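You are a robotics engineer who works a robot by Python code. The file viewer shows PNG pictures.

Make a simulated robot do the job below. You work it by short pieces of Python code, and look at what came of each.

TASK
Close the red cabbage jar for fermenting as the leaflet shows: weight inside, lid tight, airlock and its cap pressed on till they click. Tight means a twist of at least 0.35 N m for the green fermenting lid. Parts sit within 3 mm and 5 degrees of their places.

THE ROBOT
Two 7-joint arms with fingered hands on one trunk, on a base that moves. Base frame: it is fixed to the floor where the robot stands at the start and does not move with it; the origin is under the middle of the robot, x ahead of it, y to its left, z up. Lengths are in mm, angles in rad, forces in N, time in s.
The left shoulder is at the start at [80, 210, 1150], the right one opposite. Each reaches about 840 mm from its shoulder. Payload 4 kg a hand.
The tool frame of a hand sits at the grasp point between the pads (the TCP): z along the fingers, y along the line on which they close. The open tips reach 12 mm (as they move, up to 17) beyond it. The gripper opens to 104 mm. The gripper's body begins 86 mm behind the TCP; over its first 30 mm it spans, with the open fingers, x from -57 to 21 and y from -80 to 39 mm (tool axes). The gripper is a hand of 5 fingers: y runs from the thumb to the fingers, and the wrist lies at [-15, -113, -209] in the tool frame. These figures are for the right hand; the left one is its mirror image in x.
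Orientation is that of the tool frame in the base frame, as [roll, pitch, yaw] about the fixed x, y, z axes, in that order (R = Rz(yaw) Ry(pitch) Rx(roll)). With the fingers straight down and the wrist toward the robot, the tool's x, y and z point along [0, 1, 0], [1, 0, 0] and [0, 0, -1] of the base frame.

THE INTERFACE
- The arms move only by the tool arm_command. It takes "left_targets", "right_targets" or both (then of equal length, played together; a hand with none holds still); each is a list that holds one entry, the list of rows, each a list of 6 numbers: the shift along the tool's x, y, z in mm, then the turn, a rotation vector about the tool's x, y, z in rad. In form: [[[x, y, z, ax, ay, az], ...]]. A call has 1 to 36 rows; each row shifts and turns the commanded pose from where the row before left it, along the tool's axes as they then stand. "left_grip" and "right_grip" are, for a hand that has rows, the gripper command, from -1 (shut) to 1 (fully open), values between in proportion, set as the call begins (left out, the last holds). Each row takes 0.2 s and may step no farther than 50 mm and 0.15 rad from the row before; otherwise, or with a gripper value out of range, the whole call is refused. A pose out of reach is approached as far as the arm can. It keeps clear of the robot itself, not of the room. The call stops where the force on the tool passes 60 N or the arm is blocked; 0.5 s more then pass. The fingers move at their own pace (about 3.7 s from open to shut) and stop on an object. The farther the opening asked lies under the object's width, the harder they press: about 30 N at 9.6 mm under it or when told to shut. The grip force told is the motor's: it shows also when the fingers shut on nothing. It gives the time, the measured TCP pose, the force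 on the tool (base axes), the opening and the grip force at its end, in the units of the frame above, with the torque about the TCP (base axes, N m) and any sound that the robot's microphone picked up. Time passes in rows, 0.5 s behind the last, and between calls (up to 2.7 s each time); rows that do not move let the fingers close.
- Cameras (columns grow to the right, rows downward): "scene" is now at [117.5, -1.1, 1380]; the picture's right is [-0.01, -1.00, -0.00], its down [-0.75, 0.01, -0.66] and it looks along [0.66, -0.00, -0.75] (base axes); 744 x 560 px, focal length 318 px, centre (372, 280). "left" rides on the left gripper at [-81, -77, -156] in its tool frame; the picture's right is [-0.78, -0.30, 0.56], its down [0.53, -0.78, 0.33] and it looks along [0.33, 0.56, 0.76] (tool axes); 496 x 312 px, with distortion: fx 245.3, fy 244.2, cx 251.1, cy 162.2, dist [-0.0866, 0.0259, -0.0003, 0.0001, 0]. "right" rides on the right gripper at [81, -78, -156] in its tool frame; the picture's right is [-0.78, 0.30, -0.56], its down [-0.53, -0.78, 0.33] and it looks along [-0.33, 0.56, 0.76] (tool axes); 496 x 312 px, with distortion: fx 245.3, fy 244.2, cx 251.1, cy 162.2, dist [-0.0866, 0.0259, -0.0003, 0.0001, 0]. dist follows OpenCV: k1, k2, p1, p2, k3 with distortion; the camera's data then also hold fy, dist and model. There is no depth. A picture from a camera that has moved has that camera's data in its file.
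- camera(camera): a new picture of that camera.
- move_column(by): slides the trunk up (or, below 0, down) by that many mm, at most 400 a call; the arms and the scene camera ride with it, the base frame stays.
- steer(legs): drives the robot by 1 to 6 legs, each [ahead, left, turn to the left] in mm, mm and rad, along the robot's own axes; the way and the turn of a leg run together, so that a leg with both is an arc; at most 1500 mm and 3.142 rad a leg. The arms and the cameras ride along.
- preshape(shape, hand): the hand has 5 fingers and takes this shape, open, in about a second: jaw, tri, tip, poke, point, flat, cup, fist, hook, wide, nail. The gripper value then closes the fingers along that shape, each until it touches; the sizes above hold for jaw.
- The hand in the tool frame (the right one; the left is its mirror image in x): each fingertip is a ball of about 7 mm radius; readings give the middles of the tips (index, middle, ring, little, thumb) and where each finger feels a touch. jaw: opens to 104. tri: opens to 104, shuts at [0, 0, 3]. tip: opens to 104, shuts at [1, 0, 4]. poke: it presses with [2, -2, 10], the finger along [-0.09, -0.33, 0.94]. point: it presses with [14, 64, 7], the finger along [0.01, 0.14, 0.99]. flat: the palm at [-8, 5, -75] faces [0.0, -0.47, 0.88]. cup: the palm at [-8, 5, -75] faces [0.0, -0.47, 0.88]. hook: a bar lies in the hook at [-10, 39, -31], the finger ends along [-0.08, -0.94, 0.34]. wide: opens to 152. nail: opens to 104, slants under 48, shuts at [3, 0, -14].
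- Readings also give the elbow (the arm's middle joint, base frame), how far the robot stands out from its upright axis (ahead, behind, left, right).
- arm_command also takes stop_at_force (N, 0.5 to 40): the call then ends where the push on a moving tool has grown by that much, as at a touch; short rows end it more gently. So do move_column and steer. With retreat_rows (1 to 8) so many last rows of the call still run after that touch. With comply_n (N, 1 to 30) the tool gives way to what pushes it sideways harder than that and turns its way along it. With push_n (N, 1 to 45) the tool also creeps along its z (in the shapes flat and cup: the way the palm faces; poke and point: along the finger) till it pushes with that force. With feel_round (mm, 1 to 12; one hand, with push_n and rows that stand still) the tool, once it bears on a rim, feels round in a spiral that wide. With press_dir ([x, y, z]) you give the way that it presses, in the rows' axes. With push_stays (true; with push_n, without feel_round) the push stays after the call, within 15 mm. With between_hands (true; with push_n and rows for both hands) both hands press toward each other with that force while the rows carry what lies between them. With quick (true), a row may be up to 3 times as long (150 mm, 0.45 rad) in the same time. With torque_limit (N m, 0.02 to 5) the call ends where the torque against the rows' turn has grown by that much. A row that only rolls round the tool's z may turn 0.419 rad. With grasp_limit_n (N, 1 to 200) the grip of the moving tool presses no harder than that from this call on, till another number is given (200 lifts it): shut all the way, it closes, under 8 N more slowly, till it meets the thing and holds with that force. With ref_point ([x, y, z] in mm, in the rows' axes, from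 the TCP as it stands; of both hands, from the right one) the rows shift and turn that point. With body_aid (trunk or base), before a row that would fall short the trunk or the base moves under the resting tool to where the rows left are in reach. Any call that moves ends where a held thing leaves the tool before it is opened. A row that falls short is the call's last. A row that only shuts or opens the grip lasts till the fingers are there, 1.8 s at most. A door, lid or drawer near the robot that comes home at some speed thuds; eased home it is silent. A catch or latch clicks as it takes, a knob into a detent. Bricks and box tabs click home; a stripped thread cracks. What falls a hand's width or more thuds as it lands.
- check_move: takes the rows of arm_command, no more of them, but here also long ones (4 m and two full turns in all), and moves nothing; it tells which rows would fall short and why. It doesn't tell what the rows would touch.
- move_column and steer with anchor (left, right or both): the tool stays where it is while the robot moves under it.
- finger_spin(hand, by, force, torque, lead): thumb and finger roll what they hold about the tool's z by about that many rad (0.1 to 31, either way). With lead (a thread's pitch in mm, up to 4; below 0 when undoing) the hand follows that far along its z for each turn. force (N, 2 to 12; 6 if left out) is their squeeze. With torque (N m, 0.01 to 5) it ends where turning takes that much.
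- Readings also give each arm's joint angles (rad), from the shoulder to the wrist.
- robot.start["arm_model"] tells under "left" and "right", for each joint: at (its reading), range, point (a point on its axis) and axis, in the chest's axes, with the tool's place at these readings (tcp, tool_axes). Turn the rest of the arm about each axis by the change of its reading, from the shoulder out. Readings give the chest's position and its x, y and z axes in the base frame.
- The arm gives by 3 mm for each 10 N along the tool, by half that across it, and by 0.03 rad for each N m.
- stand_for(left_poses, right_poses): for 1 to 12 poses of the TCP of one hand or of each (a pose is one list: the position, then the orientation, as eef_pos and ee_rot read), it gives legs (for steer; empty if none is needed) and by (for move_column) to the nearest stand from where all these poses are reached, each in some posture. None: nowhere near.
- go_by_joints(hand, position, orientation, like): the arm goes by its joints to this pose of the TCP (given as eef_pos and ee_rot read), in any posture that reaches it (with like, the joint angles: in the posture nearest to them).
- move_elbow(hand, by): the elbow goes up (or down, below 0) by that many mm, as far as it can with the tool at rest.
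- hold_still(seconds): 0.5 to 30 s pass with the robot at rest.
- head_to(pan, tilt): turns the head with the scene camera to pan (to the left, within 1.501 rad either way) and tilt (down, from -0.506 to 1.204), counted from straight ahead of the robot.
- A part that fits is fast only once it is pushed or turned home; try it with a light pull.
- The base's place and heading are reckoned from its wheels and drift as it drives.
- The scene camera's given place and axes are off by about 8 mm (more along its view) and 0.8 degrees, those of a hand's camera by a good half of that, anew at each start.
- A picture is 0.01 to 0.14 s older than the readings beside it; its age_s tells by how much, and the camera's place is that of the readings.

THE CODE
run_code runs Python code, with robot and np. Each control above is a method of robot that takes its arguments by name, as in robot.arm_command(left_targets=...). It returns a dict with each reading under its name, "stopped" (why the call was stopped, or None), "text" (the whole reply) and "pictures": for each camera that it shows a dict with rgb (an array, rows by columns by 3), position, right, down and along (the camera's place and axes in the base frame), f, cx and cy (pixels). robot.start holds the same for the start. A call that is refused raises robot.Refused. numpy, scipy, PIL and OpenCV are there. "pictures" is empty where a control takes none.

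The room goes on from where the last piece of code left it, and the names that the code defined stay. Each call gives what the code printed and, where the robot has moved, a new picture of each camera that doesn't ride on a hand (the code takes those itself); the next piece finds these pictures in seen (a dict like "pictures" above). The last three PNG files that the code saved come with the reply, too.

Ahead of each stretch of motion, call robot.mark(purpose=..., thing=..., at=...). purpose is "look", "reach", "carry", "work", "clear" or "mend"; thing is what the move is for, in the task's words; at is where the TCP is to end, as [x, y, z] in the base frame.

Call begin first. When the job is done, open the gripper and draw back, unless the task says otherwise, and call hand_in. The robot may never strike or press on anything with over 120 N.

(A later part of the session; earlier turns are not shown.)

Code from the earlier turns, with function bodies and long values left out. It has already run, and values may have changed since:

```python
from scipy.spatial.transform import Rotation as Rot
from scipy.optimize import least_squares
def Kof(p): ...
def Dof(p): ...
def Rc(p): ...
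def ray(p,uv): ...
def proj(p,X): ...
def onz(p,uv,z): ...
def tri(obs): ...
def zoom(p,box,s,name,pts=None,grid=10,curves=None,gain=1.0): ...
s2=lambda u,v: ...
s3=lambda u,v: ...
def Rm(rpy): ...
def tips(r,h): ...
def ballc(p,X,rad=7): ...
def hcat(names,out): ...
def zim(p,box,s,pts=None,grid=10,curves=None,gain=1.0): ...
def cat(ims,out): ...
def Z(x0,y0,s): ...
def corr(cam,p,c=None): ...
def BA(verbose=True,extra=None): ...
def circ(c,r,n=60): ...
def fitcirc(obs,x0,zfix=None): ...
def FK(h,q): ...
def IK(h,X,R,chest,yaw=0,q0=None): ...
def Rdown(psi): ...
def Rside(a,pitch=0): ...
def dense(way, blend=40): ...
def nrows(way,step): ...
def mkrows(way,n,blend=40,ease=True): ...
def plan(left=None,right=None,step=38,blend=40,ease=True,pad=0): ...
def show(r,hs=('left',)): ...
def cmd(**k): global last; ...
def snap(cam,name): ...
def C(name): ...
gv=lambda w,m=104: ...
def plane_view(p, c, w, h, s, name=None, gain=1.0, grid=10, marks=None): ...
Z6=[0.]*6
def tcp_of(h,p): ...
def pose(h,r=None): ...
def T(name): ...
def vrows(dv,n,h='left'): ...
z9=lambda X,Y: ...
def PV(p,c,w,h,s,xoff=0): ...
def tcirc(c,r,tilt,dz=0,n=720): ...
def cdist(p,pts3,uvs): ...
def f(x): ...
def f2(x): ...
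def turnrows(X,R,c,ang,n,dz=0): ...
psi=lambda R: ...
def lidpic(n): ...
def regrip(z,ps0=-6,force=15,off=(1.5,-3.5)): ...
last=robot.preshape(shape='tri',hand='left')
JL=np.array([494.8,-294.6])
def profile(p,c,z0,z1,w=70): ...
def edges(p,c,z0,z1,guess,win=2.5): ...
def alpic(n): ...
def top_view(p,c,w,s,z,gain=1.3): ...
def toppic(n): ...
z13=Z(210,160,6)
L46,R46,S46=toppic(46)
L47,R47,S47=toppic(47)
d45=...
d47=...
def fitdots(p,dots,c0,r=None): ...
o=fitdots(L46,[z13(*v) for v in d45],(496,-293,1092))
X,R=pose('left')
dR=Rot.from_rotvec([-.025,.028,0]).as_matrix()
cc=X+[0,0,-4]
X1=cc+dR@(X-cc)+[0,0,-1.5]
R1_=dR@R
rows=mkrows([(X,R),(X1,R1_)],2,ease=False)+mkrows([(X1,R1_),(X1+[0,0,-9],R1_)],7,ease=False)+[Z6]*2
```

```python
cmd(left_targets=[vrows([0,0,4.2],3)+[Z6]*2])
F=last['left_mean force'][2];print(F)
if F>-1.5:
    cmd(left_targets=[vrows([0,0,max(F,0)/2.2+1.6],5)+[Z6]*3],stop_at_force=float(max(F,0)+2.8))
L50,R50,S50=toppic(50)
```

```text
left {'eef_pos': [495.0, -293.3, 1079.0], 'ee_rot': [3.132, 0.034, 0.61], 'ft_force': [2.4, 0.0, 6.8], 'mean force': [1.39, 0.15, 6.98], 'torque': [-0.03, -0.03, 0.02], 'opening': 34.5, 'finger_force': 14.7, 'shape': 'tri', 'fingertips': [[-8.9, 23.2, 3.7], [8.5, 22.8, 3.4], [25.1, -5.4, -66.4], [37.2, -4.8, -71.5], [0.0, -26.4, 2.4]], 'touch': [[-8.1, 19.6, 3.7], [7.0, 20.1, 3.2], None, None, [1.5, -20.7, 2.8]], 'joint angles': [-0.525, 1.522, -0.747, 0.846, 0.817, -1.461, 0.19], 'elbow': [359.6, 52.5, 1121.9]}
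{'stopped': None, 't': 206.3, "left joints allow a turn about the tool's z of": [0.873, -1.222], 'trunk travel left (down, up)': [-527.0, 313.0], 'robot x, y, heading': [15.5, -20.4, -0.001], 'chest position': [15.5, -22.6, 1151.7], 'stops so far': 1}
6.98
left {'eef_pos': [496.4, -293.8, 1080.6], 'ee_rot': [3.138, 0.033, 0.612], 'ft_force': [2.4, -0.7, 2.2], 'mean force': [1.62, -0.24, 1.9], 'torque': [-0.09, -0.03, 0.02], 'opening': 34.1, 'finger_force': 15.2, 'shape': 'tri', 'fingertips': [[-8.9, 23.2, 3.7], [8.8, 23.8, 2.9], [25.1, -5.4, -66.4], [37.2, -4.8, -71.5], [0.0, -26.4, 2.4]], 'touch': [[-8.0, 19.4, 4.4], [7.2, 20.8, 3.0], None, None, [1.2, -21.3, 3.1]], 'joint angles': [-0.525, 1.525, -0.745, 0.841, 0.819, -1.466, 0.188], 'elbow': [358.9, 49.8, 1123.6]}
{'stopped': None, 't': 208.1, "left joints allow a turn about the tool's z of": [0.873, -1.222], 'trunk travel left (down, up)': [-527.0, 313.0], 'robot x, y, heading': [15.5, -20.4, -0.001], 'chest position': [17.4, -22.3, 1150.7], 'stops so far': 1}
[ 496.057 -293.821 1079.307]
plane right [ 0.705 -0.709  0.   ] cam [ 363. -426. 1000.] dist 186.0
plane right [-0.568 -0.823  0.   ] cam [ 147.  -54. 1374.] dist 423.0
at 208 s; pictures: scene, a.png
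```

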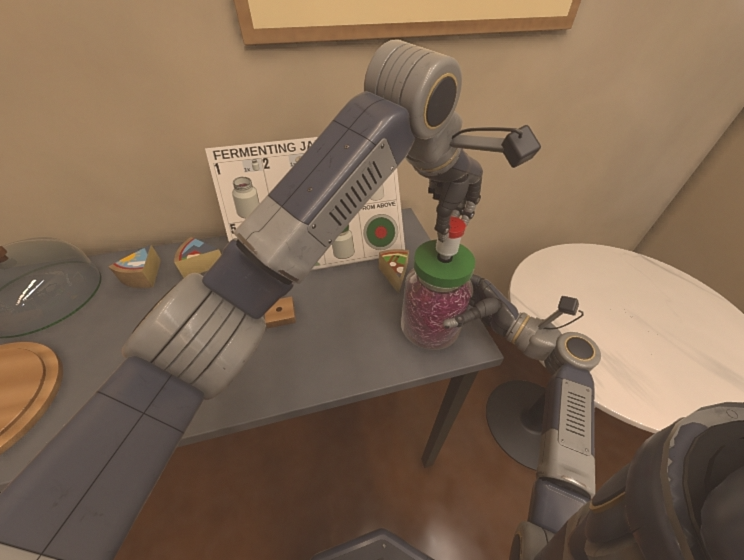

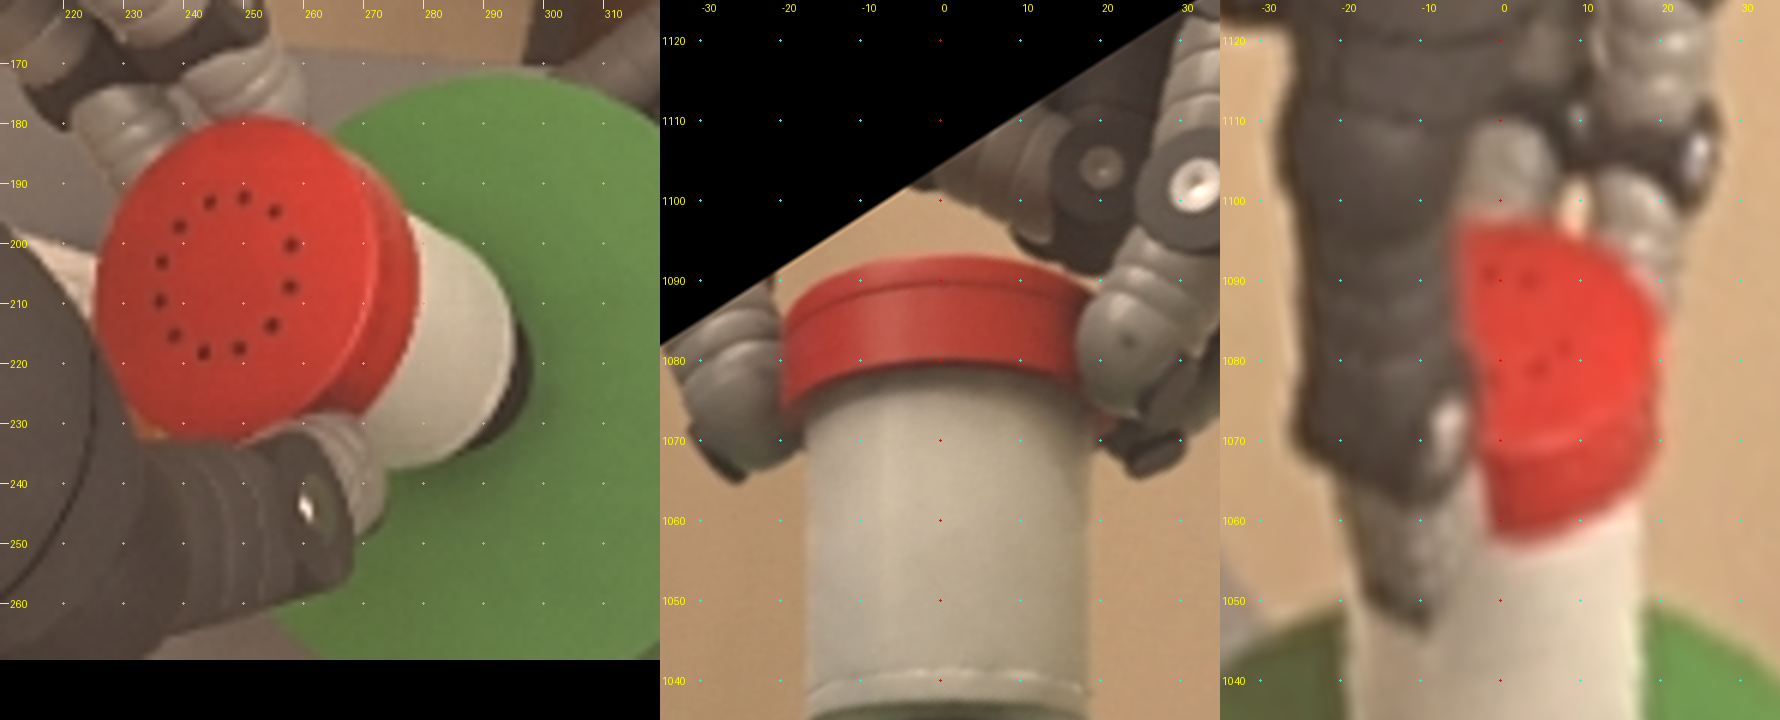

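```python
cmd(left_targets=[vrows([0.5,0,3.6],4)+[Z6]*3],stop_at_force=5)
L51,R51,S51=toppic(51)
```

```text
left {'eef_pos': [497.2, -293.5, 1082.1], 'ee_rot': [3.138, 0.033, 0.612], 'ft_force': [-0.1, 0.8, 0.3], 'mean force': [0.83, -0.79, -3.9], 'torque': [-0.05, -0.05, -0.02], 'opening': 34.0, 'finger_force': 14.8, 'shape': 'tri', 'fingertips': [[-8.9, 23.2, 3.7], [9.4, 24.4, 3.8], [25.1, -5.4, -66.4], [37.2, -4.8, -71.5], [0.0, -26.4, 2.4]], 'touch': [[-7.7, 18.2, 4.1], [7.1, 19.7, 4.5], None, None, [0.4, -21.2, 2.3]], 'joint angles': [-0.527, 1.531, -0.744, 0.838, 0.819, -1.468, 0.185], 'elbow': [360.8, 49.5, 1126.1]}
{'stopped': "stopped in row 7 (left hand): the force on the tool changed by as much as was asked; the commanded pose now lies on the row's line, as far along as the tool got", 't': 210.5, "left joints allow a turn about the tool's z of": [0.873, -1.222], 'trunk travel left (down, up)': [-527.0, 313.0], 'robot x, y, heading': [15.5, -20.4, -0.001], 'chest position': [17.3, -22.4, 1150.7], 'heard': 'pop', 'stops so far': 1, 'stopped in row 7 (left hand)': "the force on the tool changed by as much as was asked; the commanded pose now lies on the row's line, as far along as the tool got"}
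[ 495.666 -293.097 1082.983]
plane right [ 0.705 -0.709  0.   ] cam [ 363. -426. 1000.] dist 186.0
plane right [-0.568 -0.823  0.   ] cam [ 147.  -54. 1374.] dist 423.0
at 210 s; pictures: scene, a.png
```

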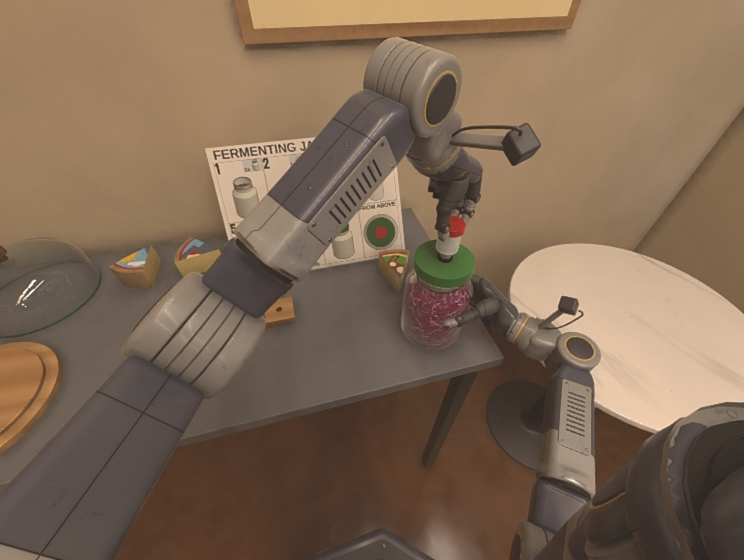

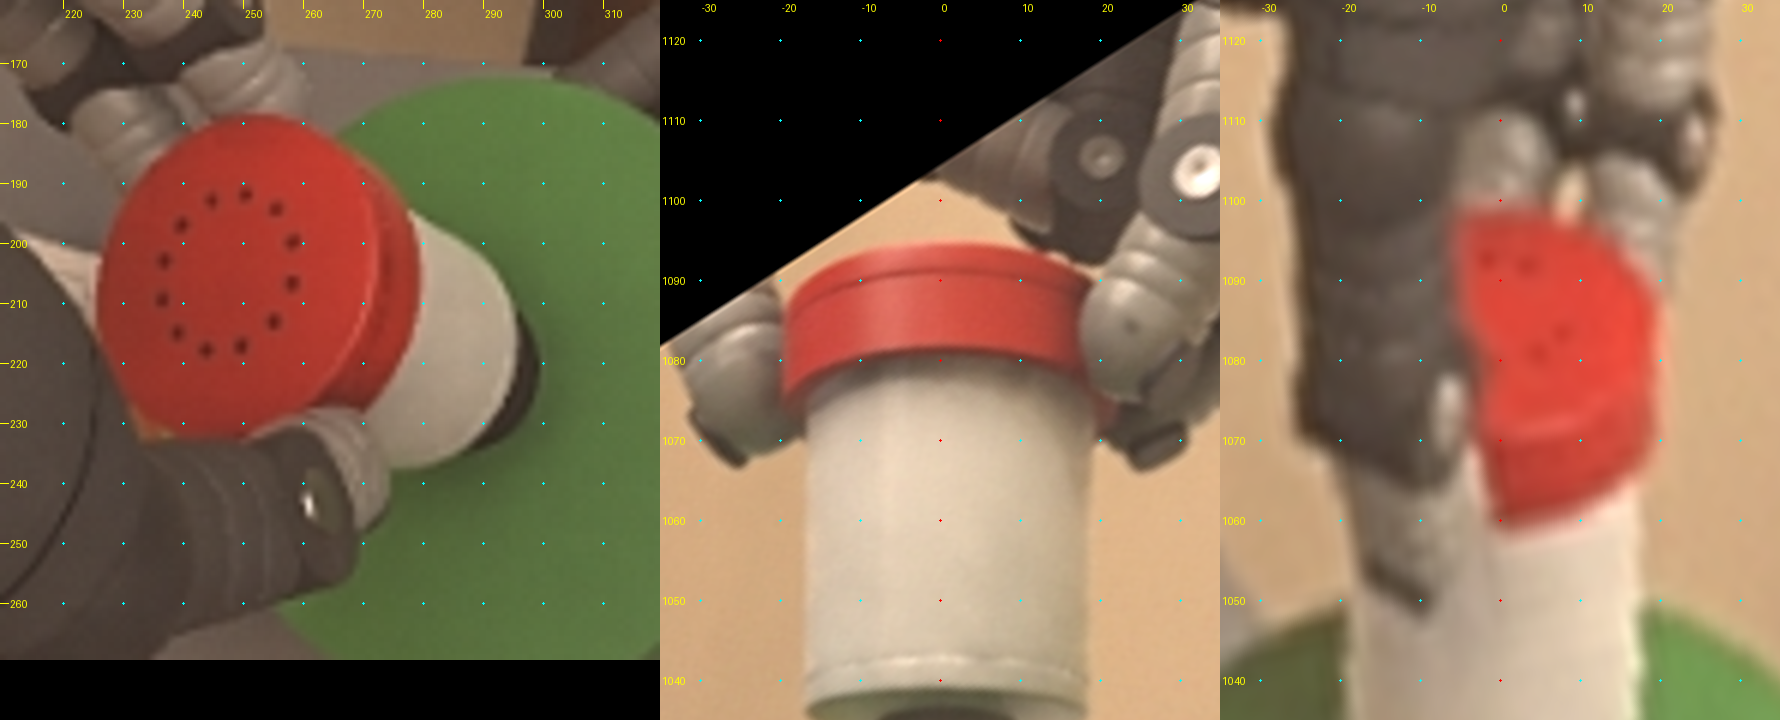

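```python
robot.mark(purpose='mend',thing='airlock',at=[496.4,-293.5,1080])
cmd(left_targets=[vrows([0,0,13],5)+[Z6]*2],grasp_limit_n=12)
L52,R52,S52=alpic(52)
print('R lid',edges(R52,JL,1006,1013,[-52,53]),'stem',edges(R52,JL,1026,1030,[-5,7]),'mid',edges(R52,JL,1036,1043,[-8,10]),'body',edges(R52,JL,1056,1066,[-17,19]),'top',edges(R52,JL,1074,1082,[-17,19]))
print('S grom',edges(S52,JL,1014,1018,[-14,12]),'mid',edges(S52,JL,1031,1034,[-10,8]),'body',edges(S52,JL,1048,1054,[-19,17]))
```

```text
left {'eef_pos': [495.7, -293.7, 1094.2], 'ee_rot': [3.139, 0.033, 0.612], 'ft_force': [0.4, 0.0, -0.4], 'mean force': [0.08, 0.57, 0.13], 'torque': [0.04, 0.01, 0.01], 'opening': 33.3, 'finger_force': 12.2, 'shape': 'tri', 'fingertips': [[-9.3, 24.4, 4.4], [9.4, 24.4, 3.8], [25.1, -5.4, -66.4], [37.2, -4.8, -71.5], [0.0, -26.4, 2.4]], 'touch': [[-7.6, 19.0, 4.6], [7.2, 20.6, 4.5], None, None, [-0.4, -20.5, 2.8]], 'joint angles': [-0.539, 1.562, -0.735, 0.808, 0.824, -1.482, 0.176], 'elbow': [357.1, 45.6, 1135.3]}
{'stopped': None, 't': 212.1, "left joints allow a turn about the tool's z of": [0.698, -1.047], 'trunk travel left (down, up)': [-527.0, 313.0], 'robot x, y, heading': [15.5, -20.3, -0.001], 'chest position': [17.3, -22.3, 1150.7], 'stops so far': 1}
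[ 495.667 -293.344 1093.961]
plane right [ 0.705 -0.709  0.   ] cam [ 363. -426. 1000.] dist 186.0
plane right [-0.568 -0.823  0.   ] cam [ 147.  -54. 1374.] dist 423.0
R lid (1.35, array([-51.2,  53.9])) stem (-0.15, array([-6.1,  5.8])) mid (0.1, array([-8.7,  8.9])) body (0.45, array([-17.3,  18.2])) top (1.05, array([-16.6,  18.7]))
S grom (-0.9, array([-13.9,  12.1])) mid (0.7, array([-8.5,  9.9])) body (1.05, array([-16.5,  18.6]))
at 212 s; pictures: scene, a.png
```

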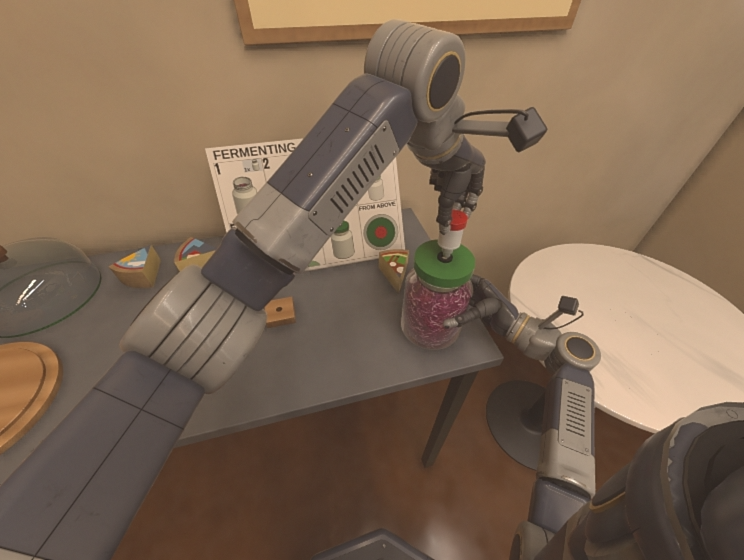

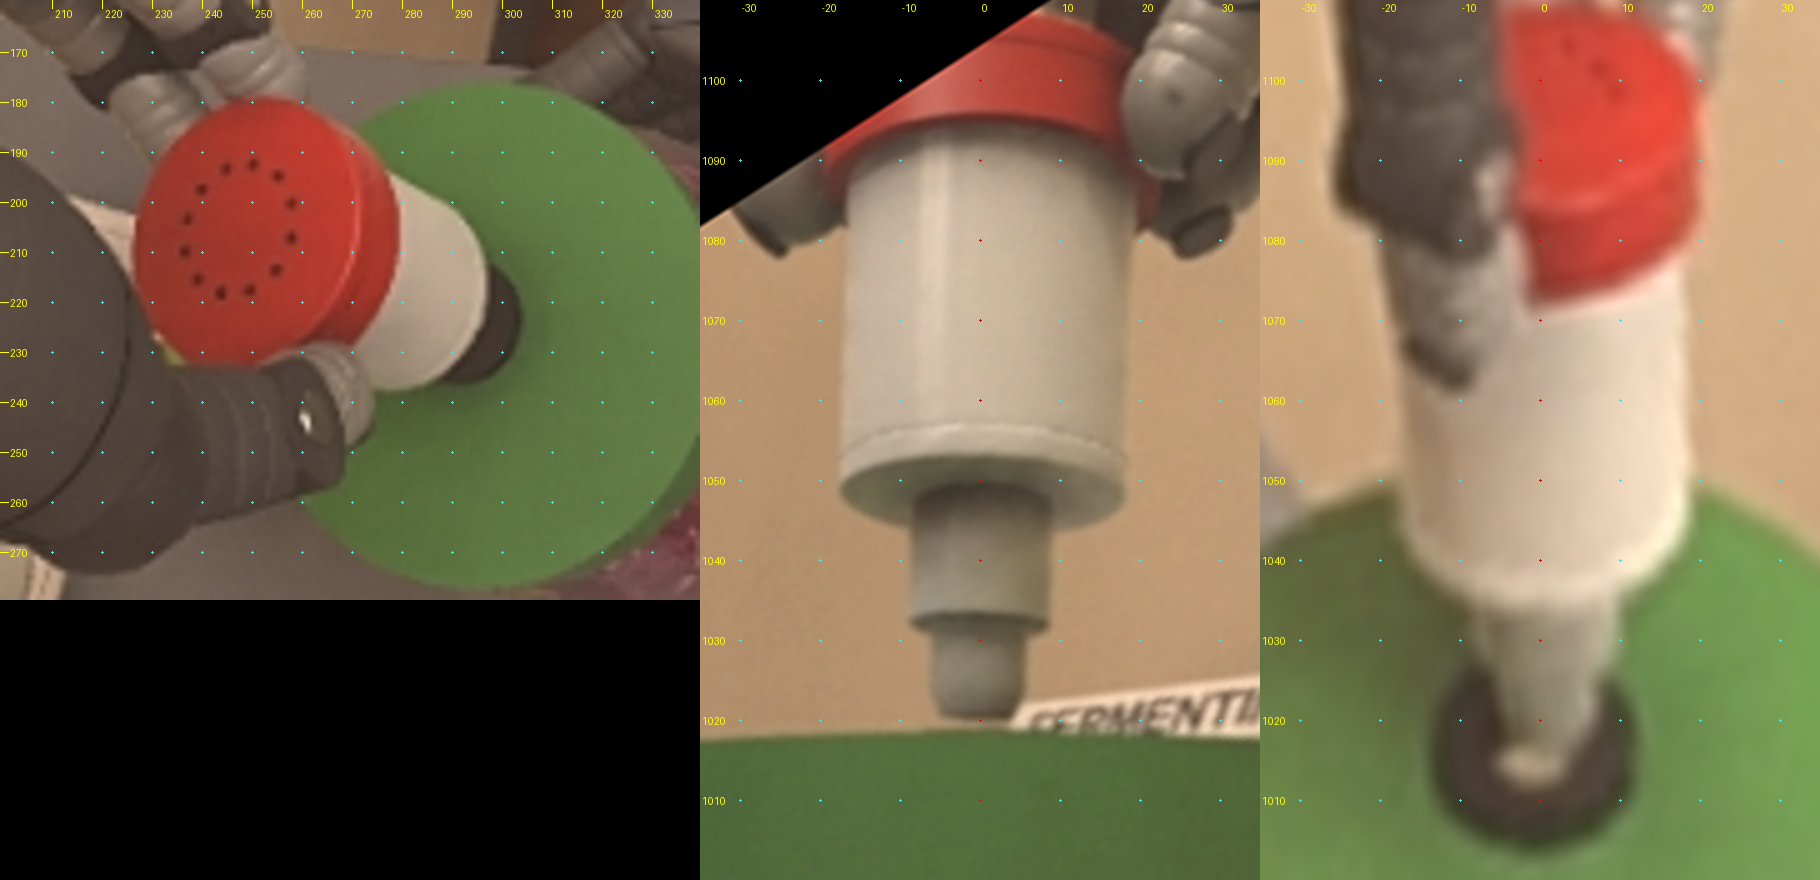

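```python
X,R=pose('left');dR=Rot.from_rotvec([.007,-.036,0]).as_matrix();cc=X+[0,0,-3]
cmd(left_targets=[mkrows([(X,R),(cc+dR@(X-cc)+[0.1,0,-1.2],dR@R)],2,ease=False)+[Z6]])
L53,R53,S53=alpic(53)
print('R lid',edges(R53,JL,1006,1013,[-52,53]),'stem',edges(R53,JL,1025,1029,[-5,7]),'mid',edges(R53,JL,1035,1042,[-8,10]),'body',edges(R53,JL,1056,1066,[-17,19]),'top',edges(R53,JL,1072,1080,[-17,19]))
print('S grom',edges(S53,JL,1014,1018,[-14,12]),'mid',edges(S53,JL,1030,1033,[-10,8]),'body',edges(S53,JL,1048,1054,[-19,17]))
```

```text
left {'eef_pos': [495.4, -293.1, 1093.3], 'ee_rot': [3.123, 0.003, 0.609], 'ft_force': [0.0, 0.3, -0.1], 'torque': [0.01, 0.01, -0.01], 'opening': 33.3, 'finger_force': 12.4, 'shape': 'tri', 'fingertips': [[-9.3, 24.4, 4.4], [9.4, 24.4, 3.8], [25.1, -5.4, -66.4], [37.2, -4.8, -71.5], [0.0, -26.4, 2.4]], 'touch': [[-8.0, 19.1, 4.2], [7.9, 20.1, 3.7], None, None, [0.0, -21.1, 2.9]], 'joint angles': [-0.536, 1.553, -0.75, 0.84, 0.805, -1.48, 0.185], 'elbow': [359.1, 47.9, 1134.3]}
{'stopped': None, 't': 212.7, "left joints allow a turn about the tool's z of": [0.873, -1.047], 'trunk travel left (down, up)': [-527.0, 313.0], 'robot x, y, heading': [15.5, -20.4, -0.001], 'chest position': [17.2, -22.3, 1150.7], 'stops so far': 1}
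[ 495.381 -293.221 1092.976]
plane right [ 0.705 -0.709  0.   ] cam [ 363. -426. 1000.] dist 186.0
plane right [-0.568 -0.823  0.   ] cam [ 147.  -54. 1374.] dist 423.0
R lid (1.35, array([-51.2,  53.9])) stem (0.7, array([-5.2,  6.6])) mid (0.75, array([-8. ,  9.5])) body (0.7, array([-16.9,  18.3])) top (1.05, array([-16.7,  18.8]))
S grom (-0.75, array([-13.8,  12.3])) mid (-0.65, array([-9.8,  8.5])) body (0.25, array([-17.2,  17.7]))
at 213 s; pictures: scene, a.png
```

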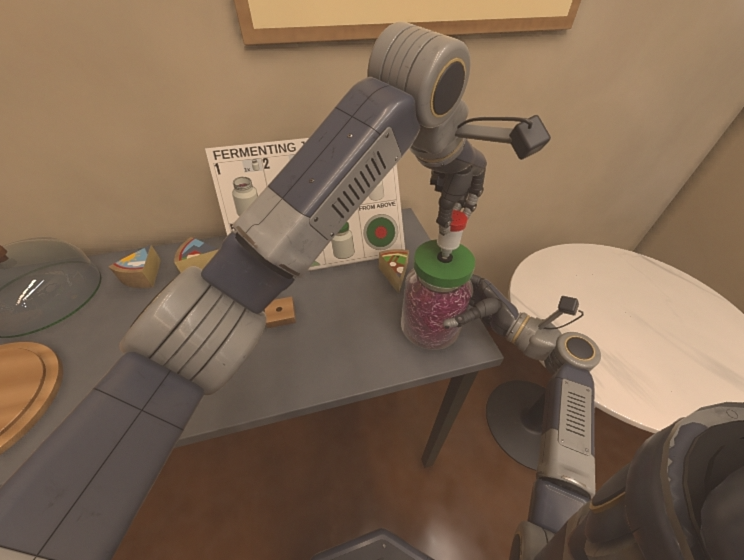

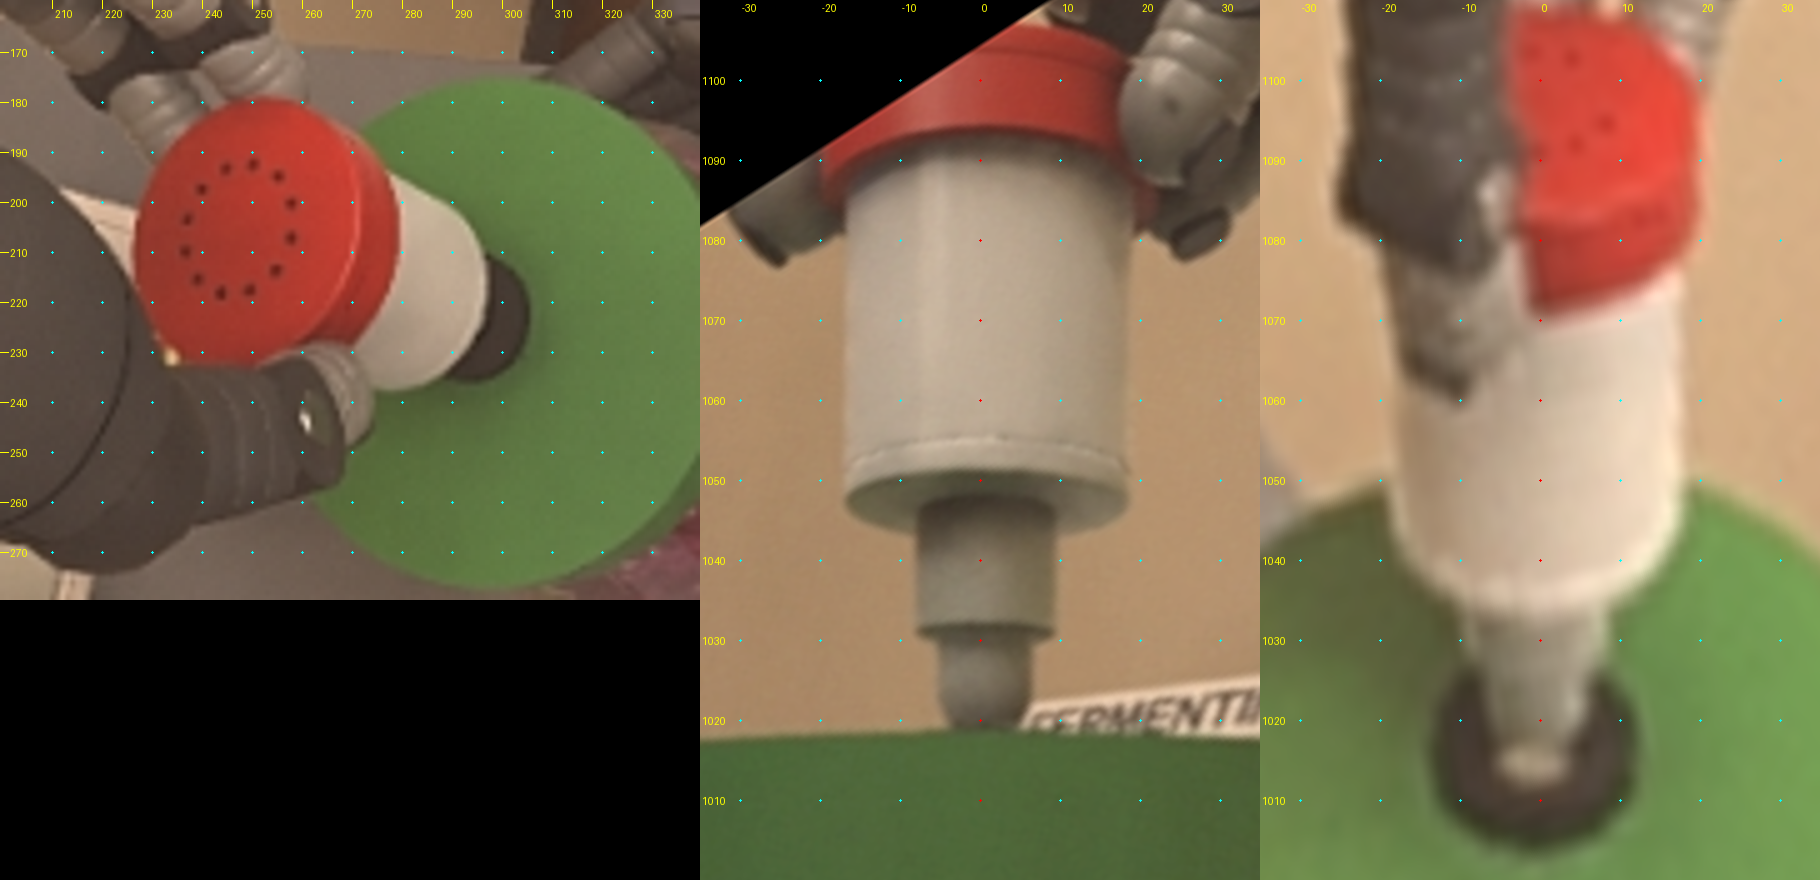

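```python
cmd(left_targets=[vrows([0.7,0,-1],1)+vrows([0,0,-18],9)+[Z6]*2],stop_at_force=6)
L54,R54,S54=alpic(54)
```

```text
left {'eef_pos': [496.3, -292.5, 1079.6], 'ee_rot': [3.119, 0.003, 0.609], 'ft_force': [-0.6, 0.8, 1.2], 'torque': [0.0, 0.03, -0.02], 'opening': 34.1, 'finger_force': 12.0, 'shape': 'tri', 'fingertips': [[-8.6, 22.8, 4.1], [9.4, 24.4, 3.8], [25.1, -5.4, -66.4], [37.2, -4.8, -71.5], [0.0, -26.4, 2.4]], 'touch': [[-8.0, 19.1, 4.4], [6.9, 18.8, 4.1], None, None, [0.1, -20.7, 2.7]], 'joint angles': [-0.525, 1.518, -0.752, 0.867, 0.792, -1.463, 0.19], 'elbow': [359.1, 50.9, 1123.3]}
{'stopped': "stopped in row 11 (left hand): the force on the tool changed by as much as was asked; the commanded pose now lies on the row's line, as far along as the tool got", 't': 215.3, "left joints allow a turn about the tool's z of": [0.873, -1.222], 'trunk travel left (down, up)': [-527.0, 313.0], 'robot x, y, heading': [15.5, -20.3, -0.001], 'chest position': [16.9, -22.2, 1150.6], 'heard': 'snap', 'stops so far': 1, 'stopped in row 11 (left hand)': "the force on the tool changed by as much as was asked; the commanded pose now lies on the row's line, as far along as the tool got"}
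[ 495.613 -294.662 1080.208]
plane right [ 0.705 -0.709  0.   ] cam [ 363. -426. 1000.] dist 186.0
plane right [-0.568 -0.823  0.   ] cam [ 146.  -54. 1374.] dist 423.0
at 215 s; pictures: scene, a.png
```

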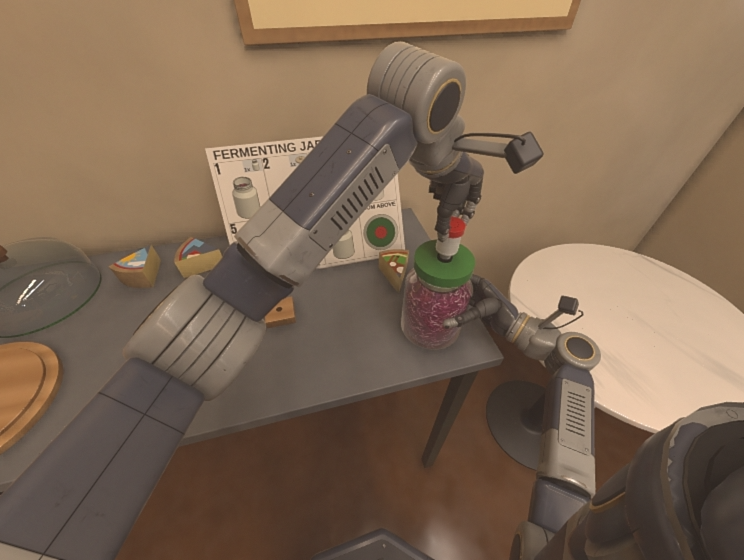

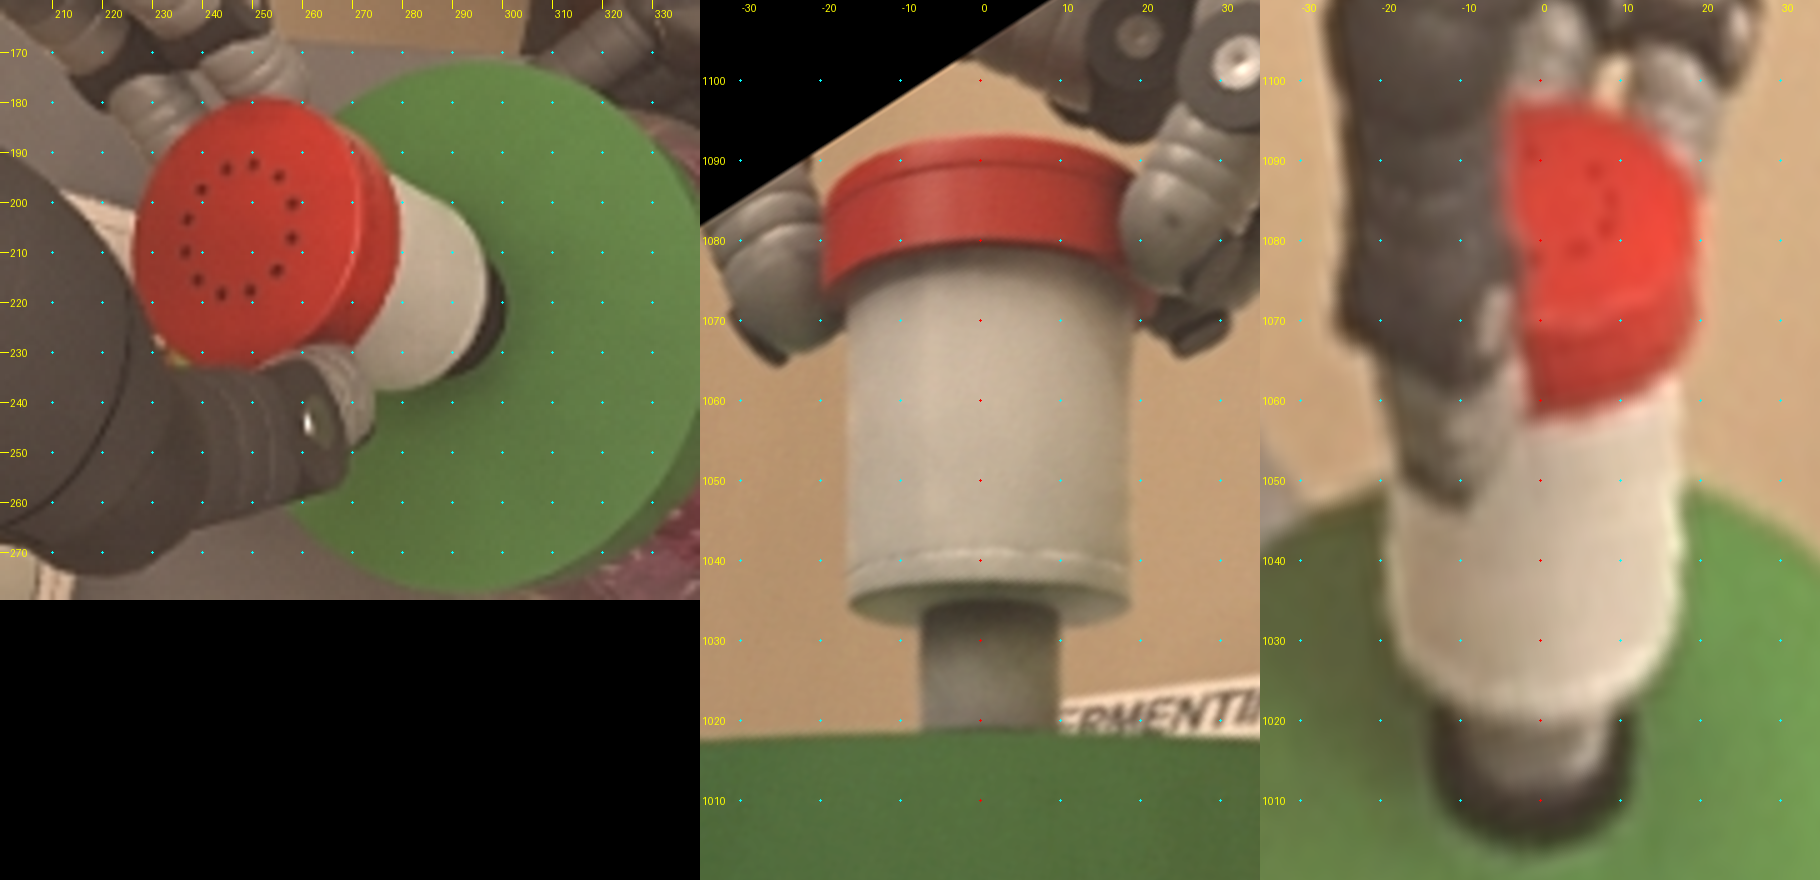

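```python
robot.mark(purpose='work',thing='airlock',at=[496.3,-293.5,1080])
cmd(left_targets=[vrows([0,0,1.4],2)+[Z6]*4],stop_at_force=3.5)
L55,R55,S55=alpic(55)
```

```text
left {'eef_pos': [496.3, -292.6, 1079.8], 'ee_rot': [3.121, 0.004, 0.611], 'ft_force': [-2.2, 0.1, -0.6], 'mean force': [-2.07, 0.61, 0.28], 'torque': [-0.01, 0.02, 0.01], 'opening': 34.1, 'finger_force': 11.8, 'shape': 'tri', 'fingertips': [[-8.6, 22.8, 4.1], [9.4, 24.4, 3.8], [25.1, -5.4, -66.4], [37.2, -4.8, -71.5], [0.0, -26.4, 2.4]], 'touch': [[-7.7, 18.8, 3.9], [6.9, 19.2, 3.2], None, None, [0.9, -20.8, 2.9]], 'joint angles': [-0.525, 1.518, -0.752, 0.866, 0.791, -1.463, 0.19], 'elbow': [359.1, 50.9, 1123.3]}
{'stopped': None, 't': 216.7, "left joints allow a turn about the tool's z of": [0.873, -1.222], 'trunk travel left (down, up)': [-527.0, 313.0], 'robot x, y, heading': [15.5, -20.4, -0.001], 'chest position': [16.9, -22.3, 1150.7], 'stops so far': 1}
[ 495.735 -294.696 1080.43 ]
plane right [ 0.705 -0.709  0.   ] cam [ 363. -426. 1000.] dist 186.0
plane right [-0.567 -0.823  0.   ] cam [ 146.  -54. 1374.] dist 423.0
at 217 s; pictures: scene, a.png
```

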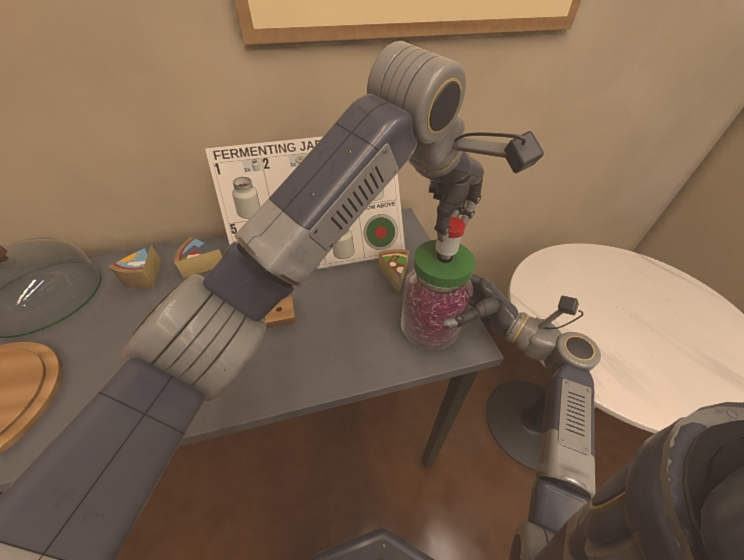

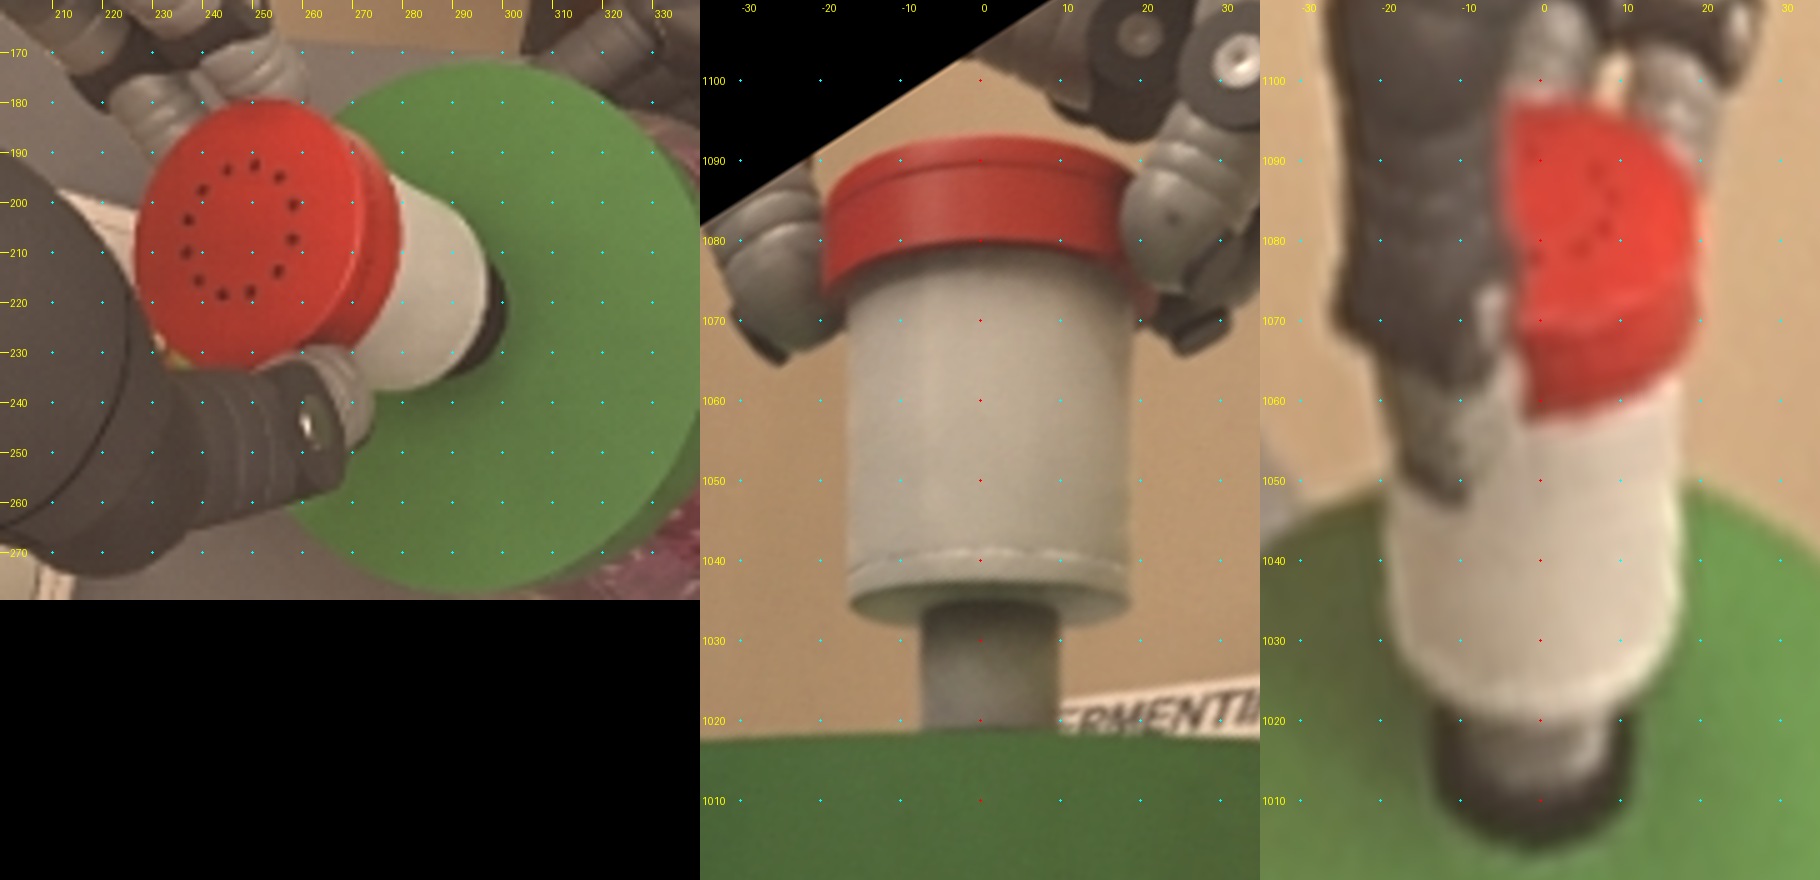

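```python
cmd(left_targets=[vrows([-0.7,0.2,1.1],2)+[Z6]*4],stop_at_force=3)
L56,R56,S56=alpic(56)
```

```text
left {'eef_pos': [496.6, -293.1, 1080.3], 'ee_rot': [3.118, 0.0, 0.609], 'ft_force': [-0.8, -0.7, -1.9], 'mean force': [-0.48, -1.08, -2.37], 'torque': [-0.01, -0.04, 0.03], 'opening': 33.9, 'finger_force': 12.2, 'shape': 'tri', 'fingertips': [[-8.6, 22.8, 4.1], [9.4, 24.4, 3.8], [25.1, -5.4, -66.4], [37.2, -4.8, -71.5], [0.0, -26.4, 2.4]], 'touch': [[-8.1, 18.8, 3.8], [7.2, 20.0, 4.0], None, None, [1.4, -21.3, 2.8]], 'joint angles': [-0.525, 1.518, -0.752, 0.871, 0.791, -1.466, 0.192], 'elbow': [359.1, 50.9, 1123.3]}
{'stopped': None, 't': 218.1, "left joints allow a turn about the tool's z of": [0.873, -1.222], 'trunk travel left (down, up)': [-527.0, 313.0], 'robot x, y, heading': [15.5, -20.4, -0.001], 'chest position': [17.3, -22.6, 1150.7], 'stops so far': 1}
[ 497.33  -292.699 1080.918]
plane right [ 0.705 -0.709  0.   ] cam [ 363. -426. 1000.] dist 186.0
plane right [-0.567 -0.823  0.   ] cam [ 147.  -55. 1374.] dist 423.0
at 218 s; pictures: scene, a.png
```

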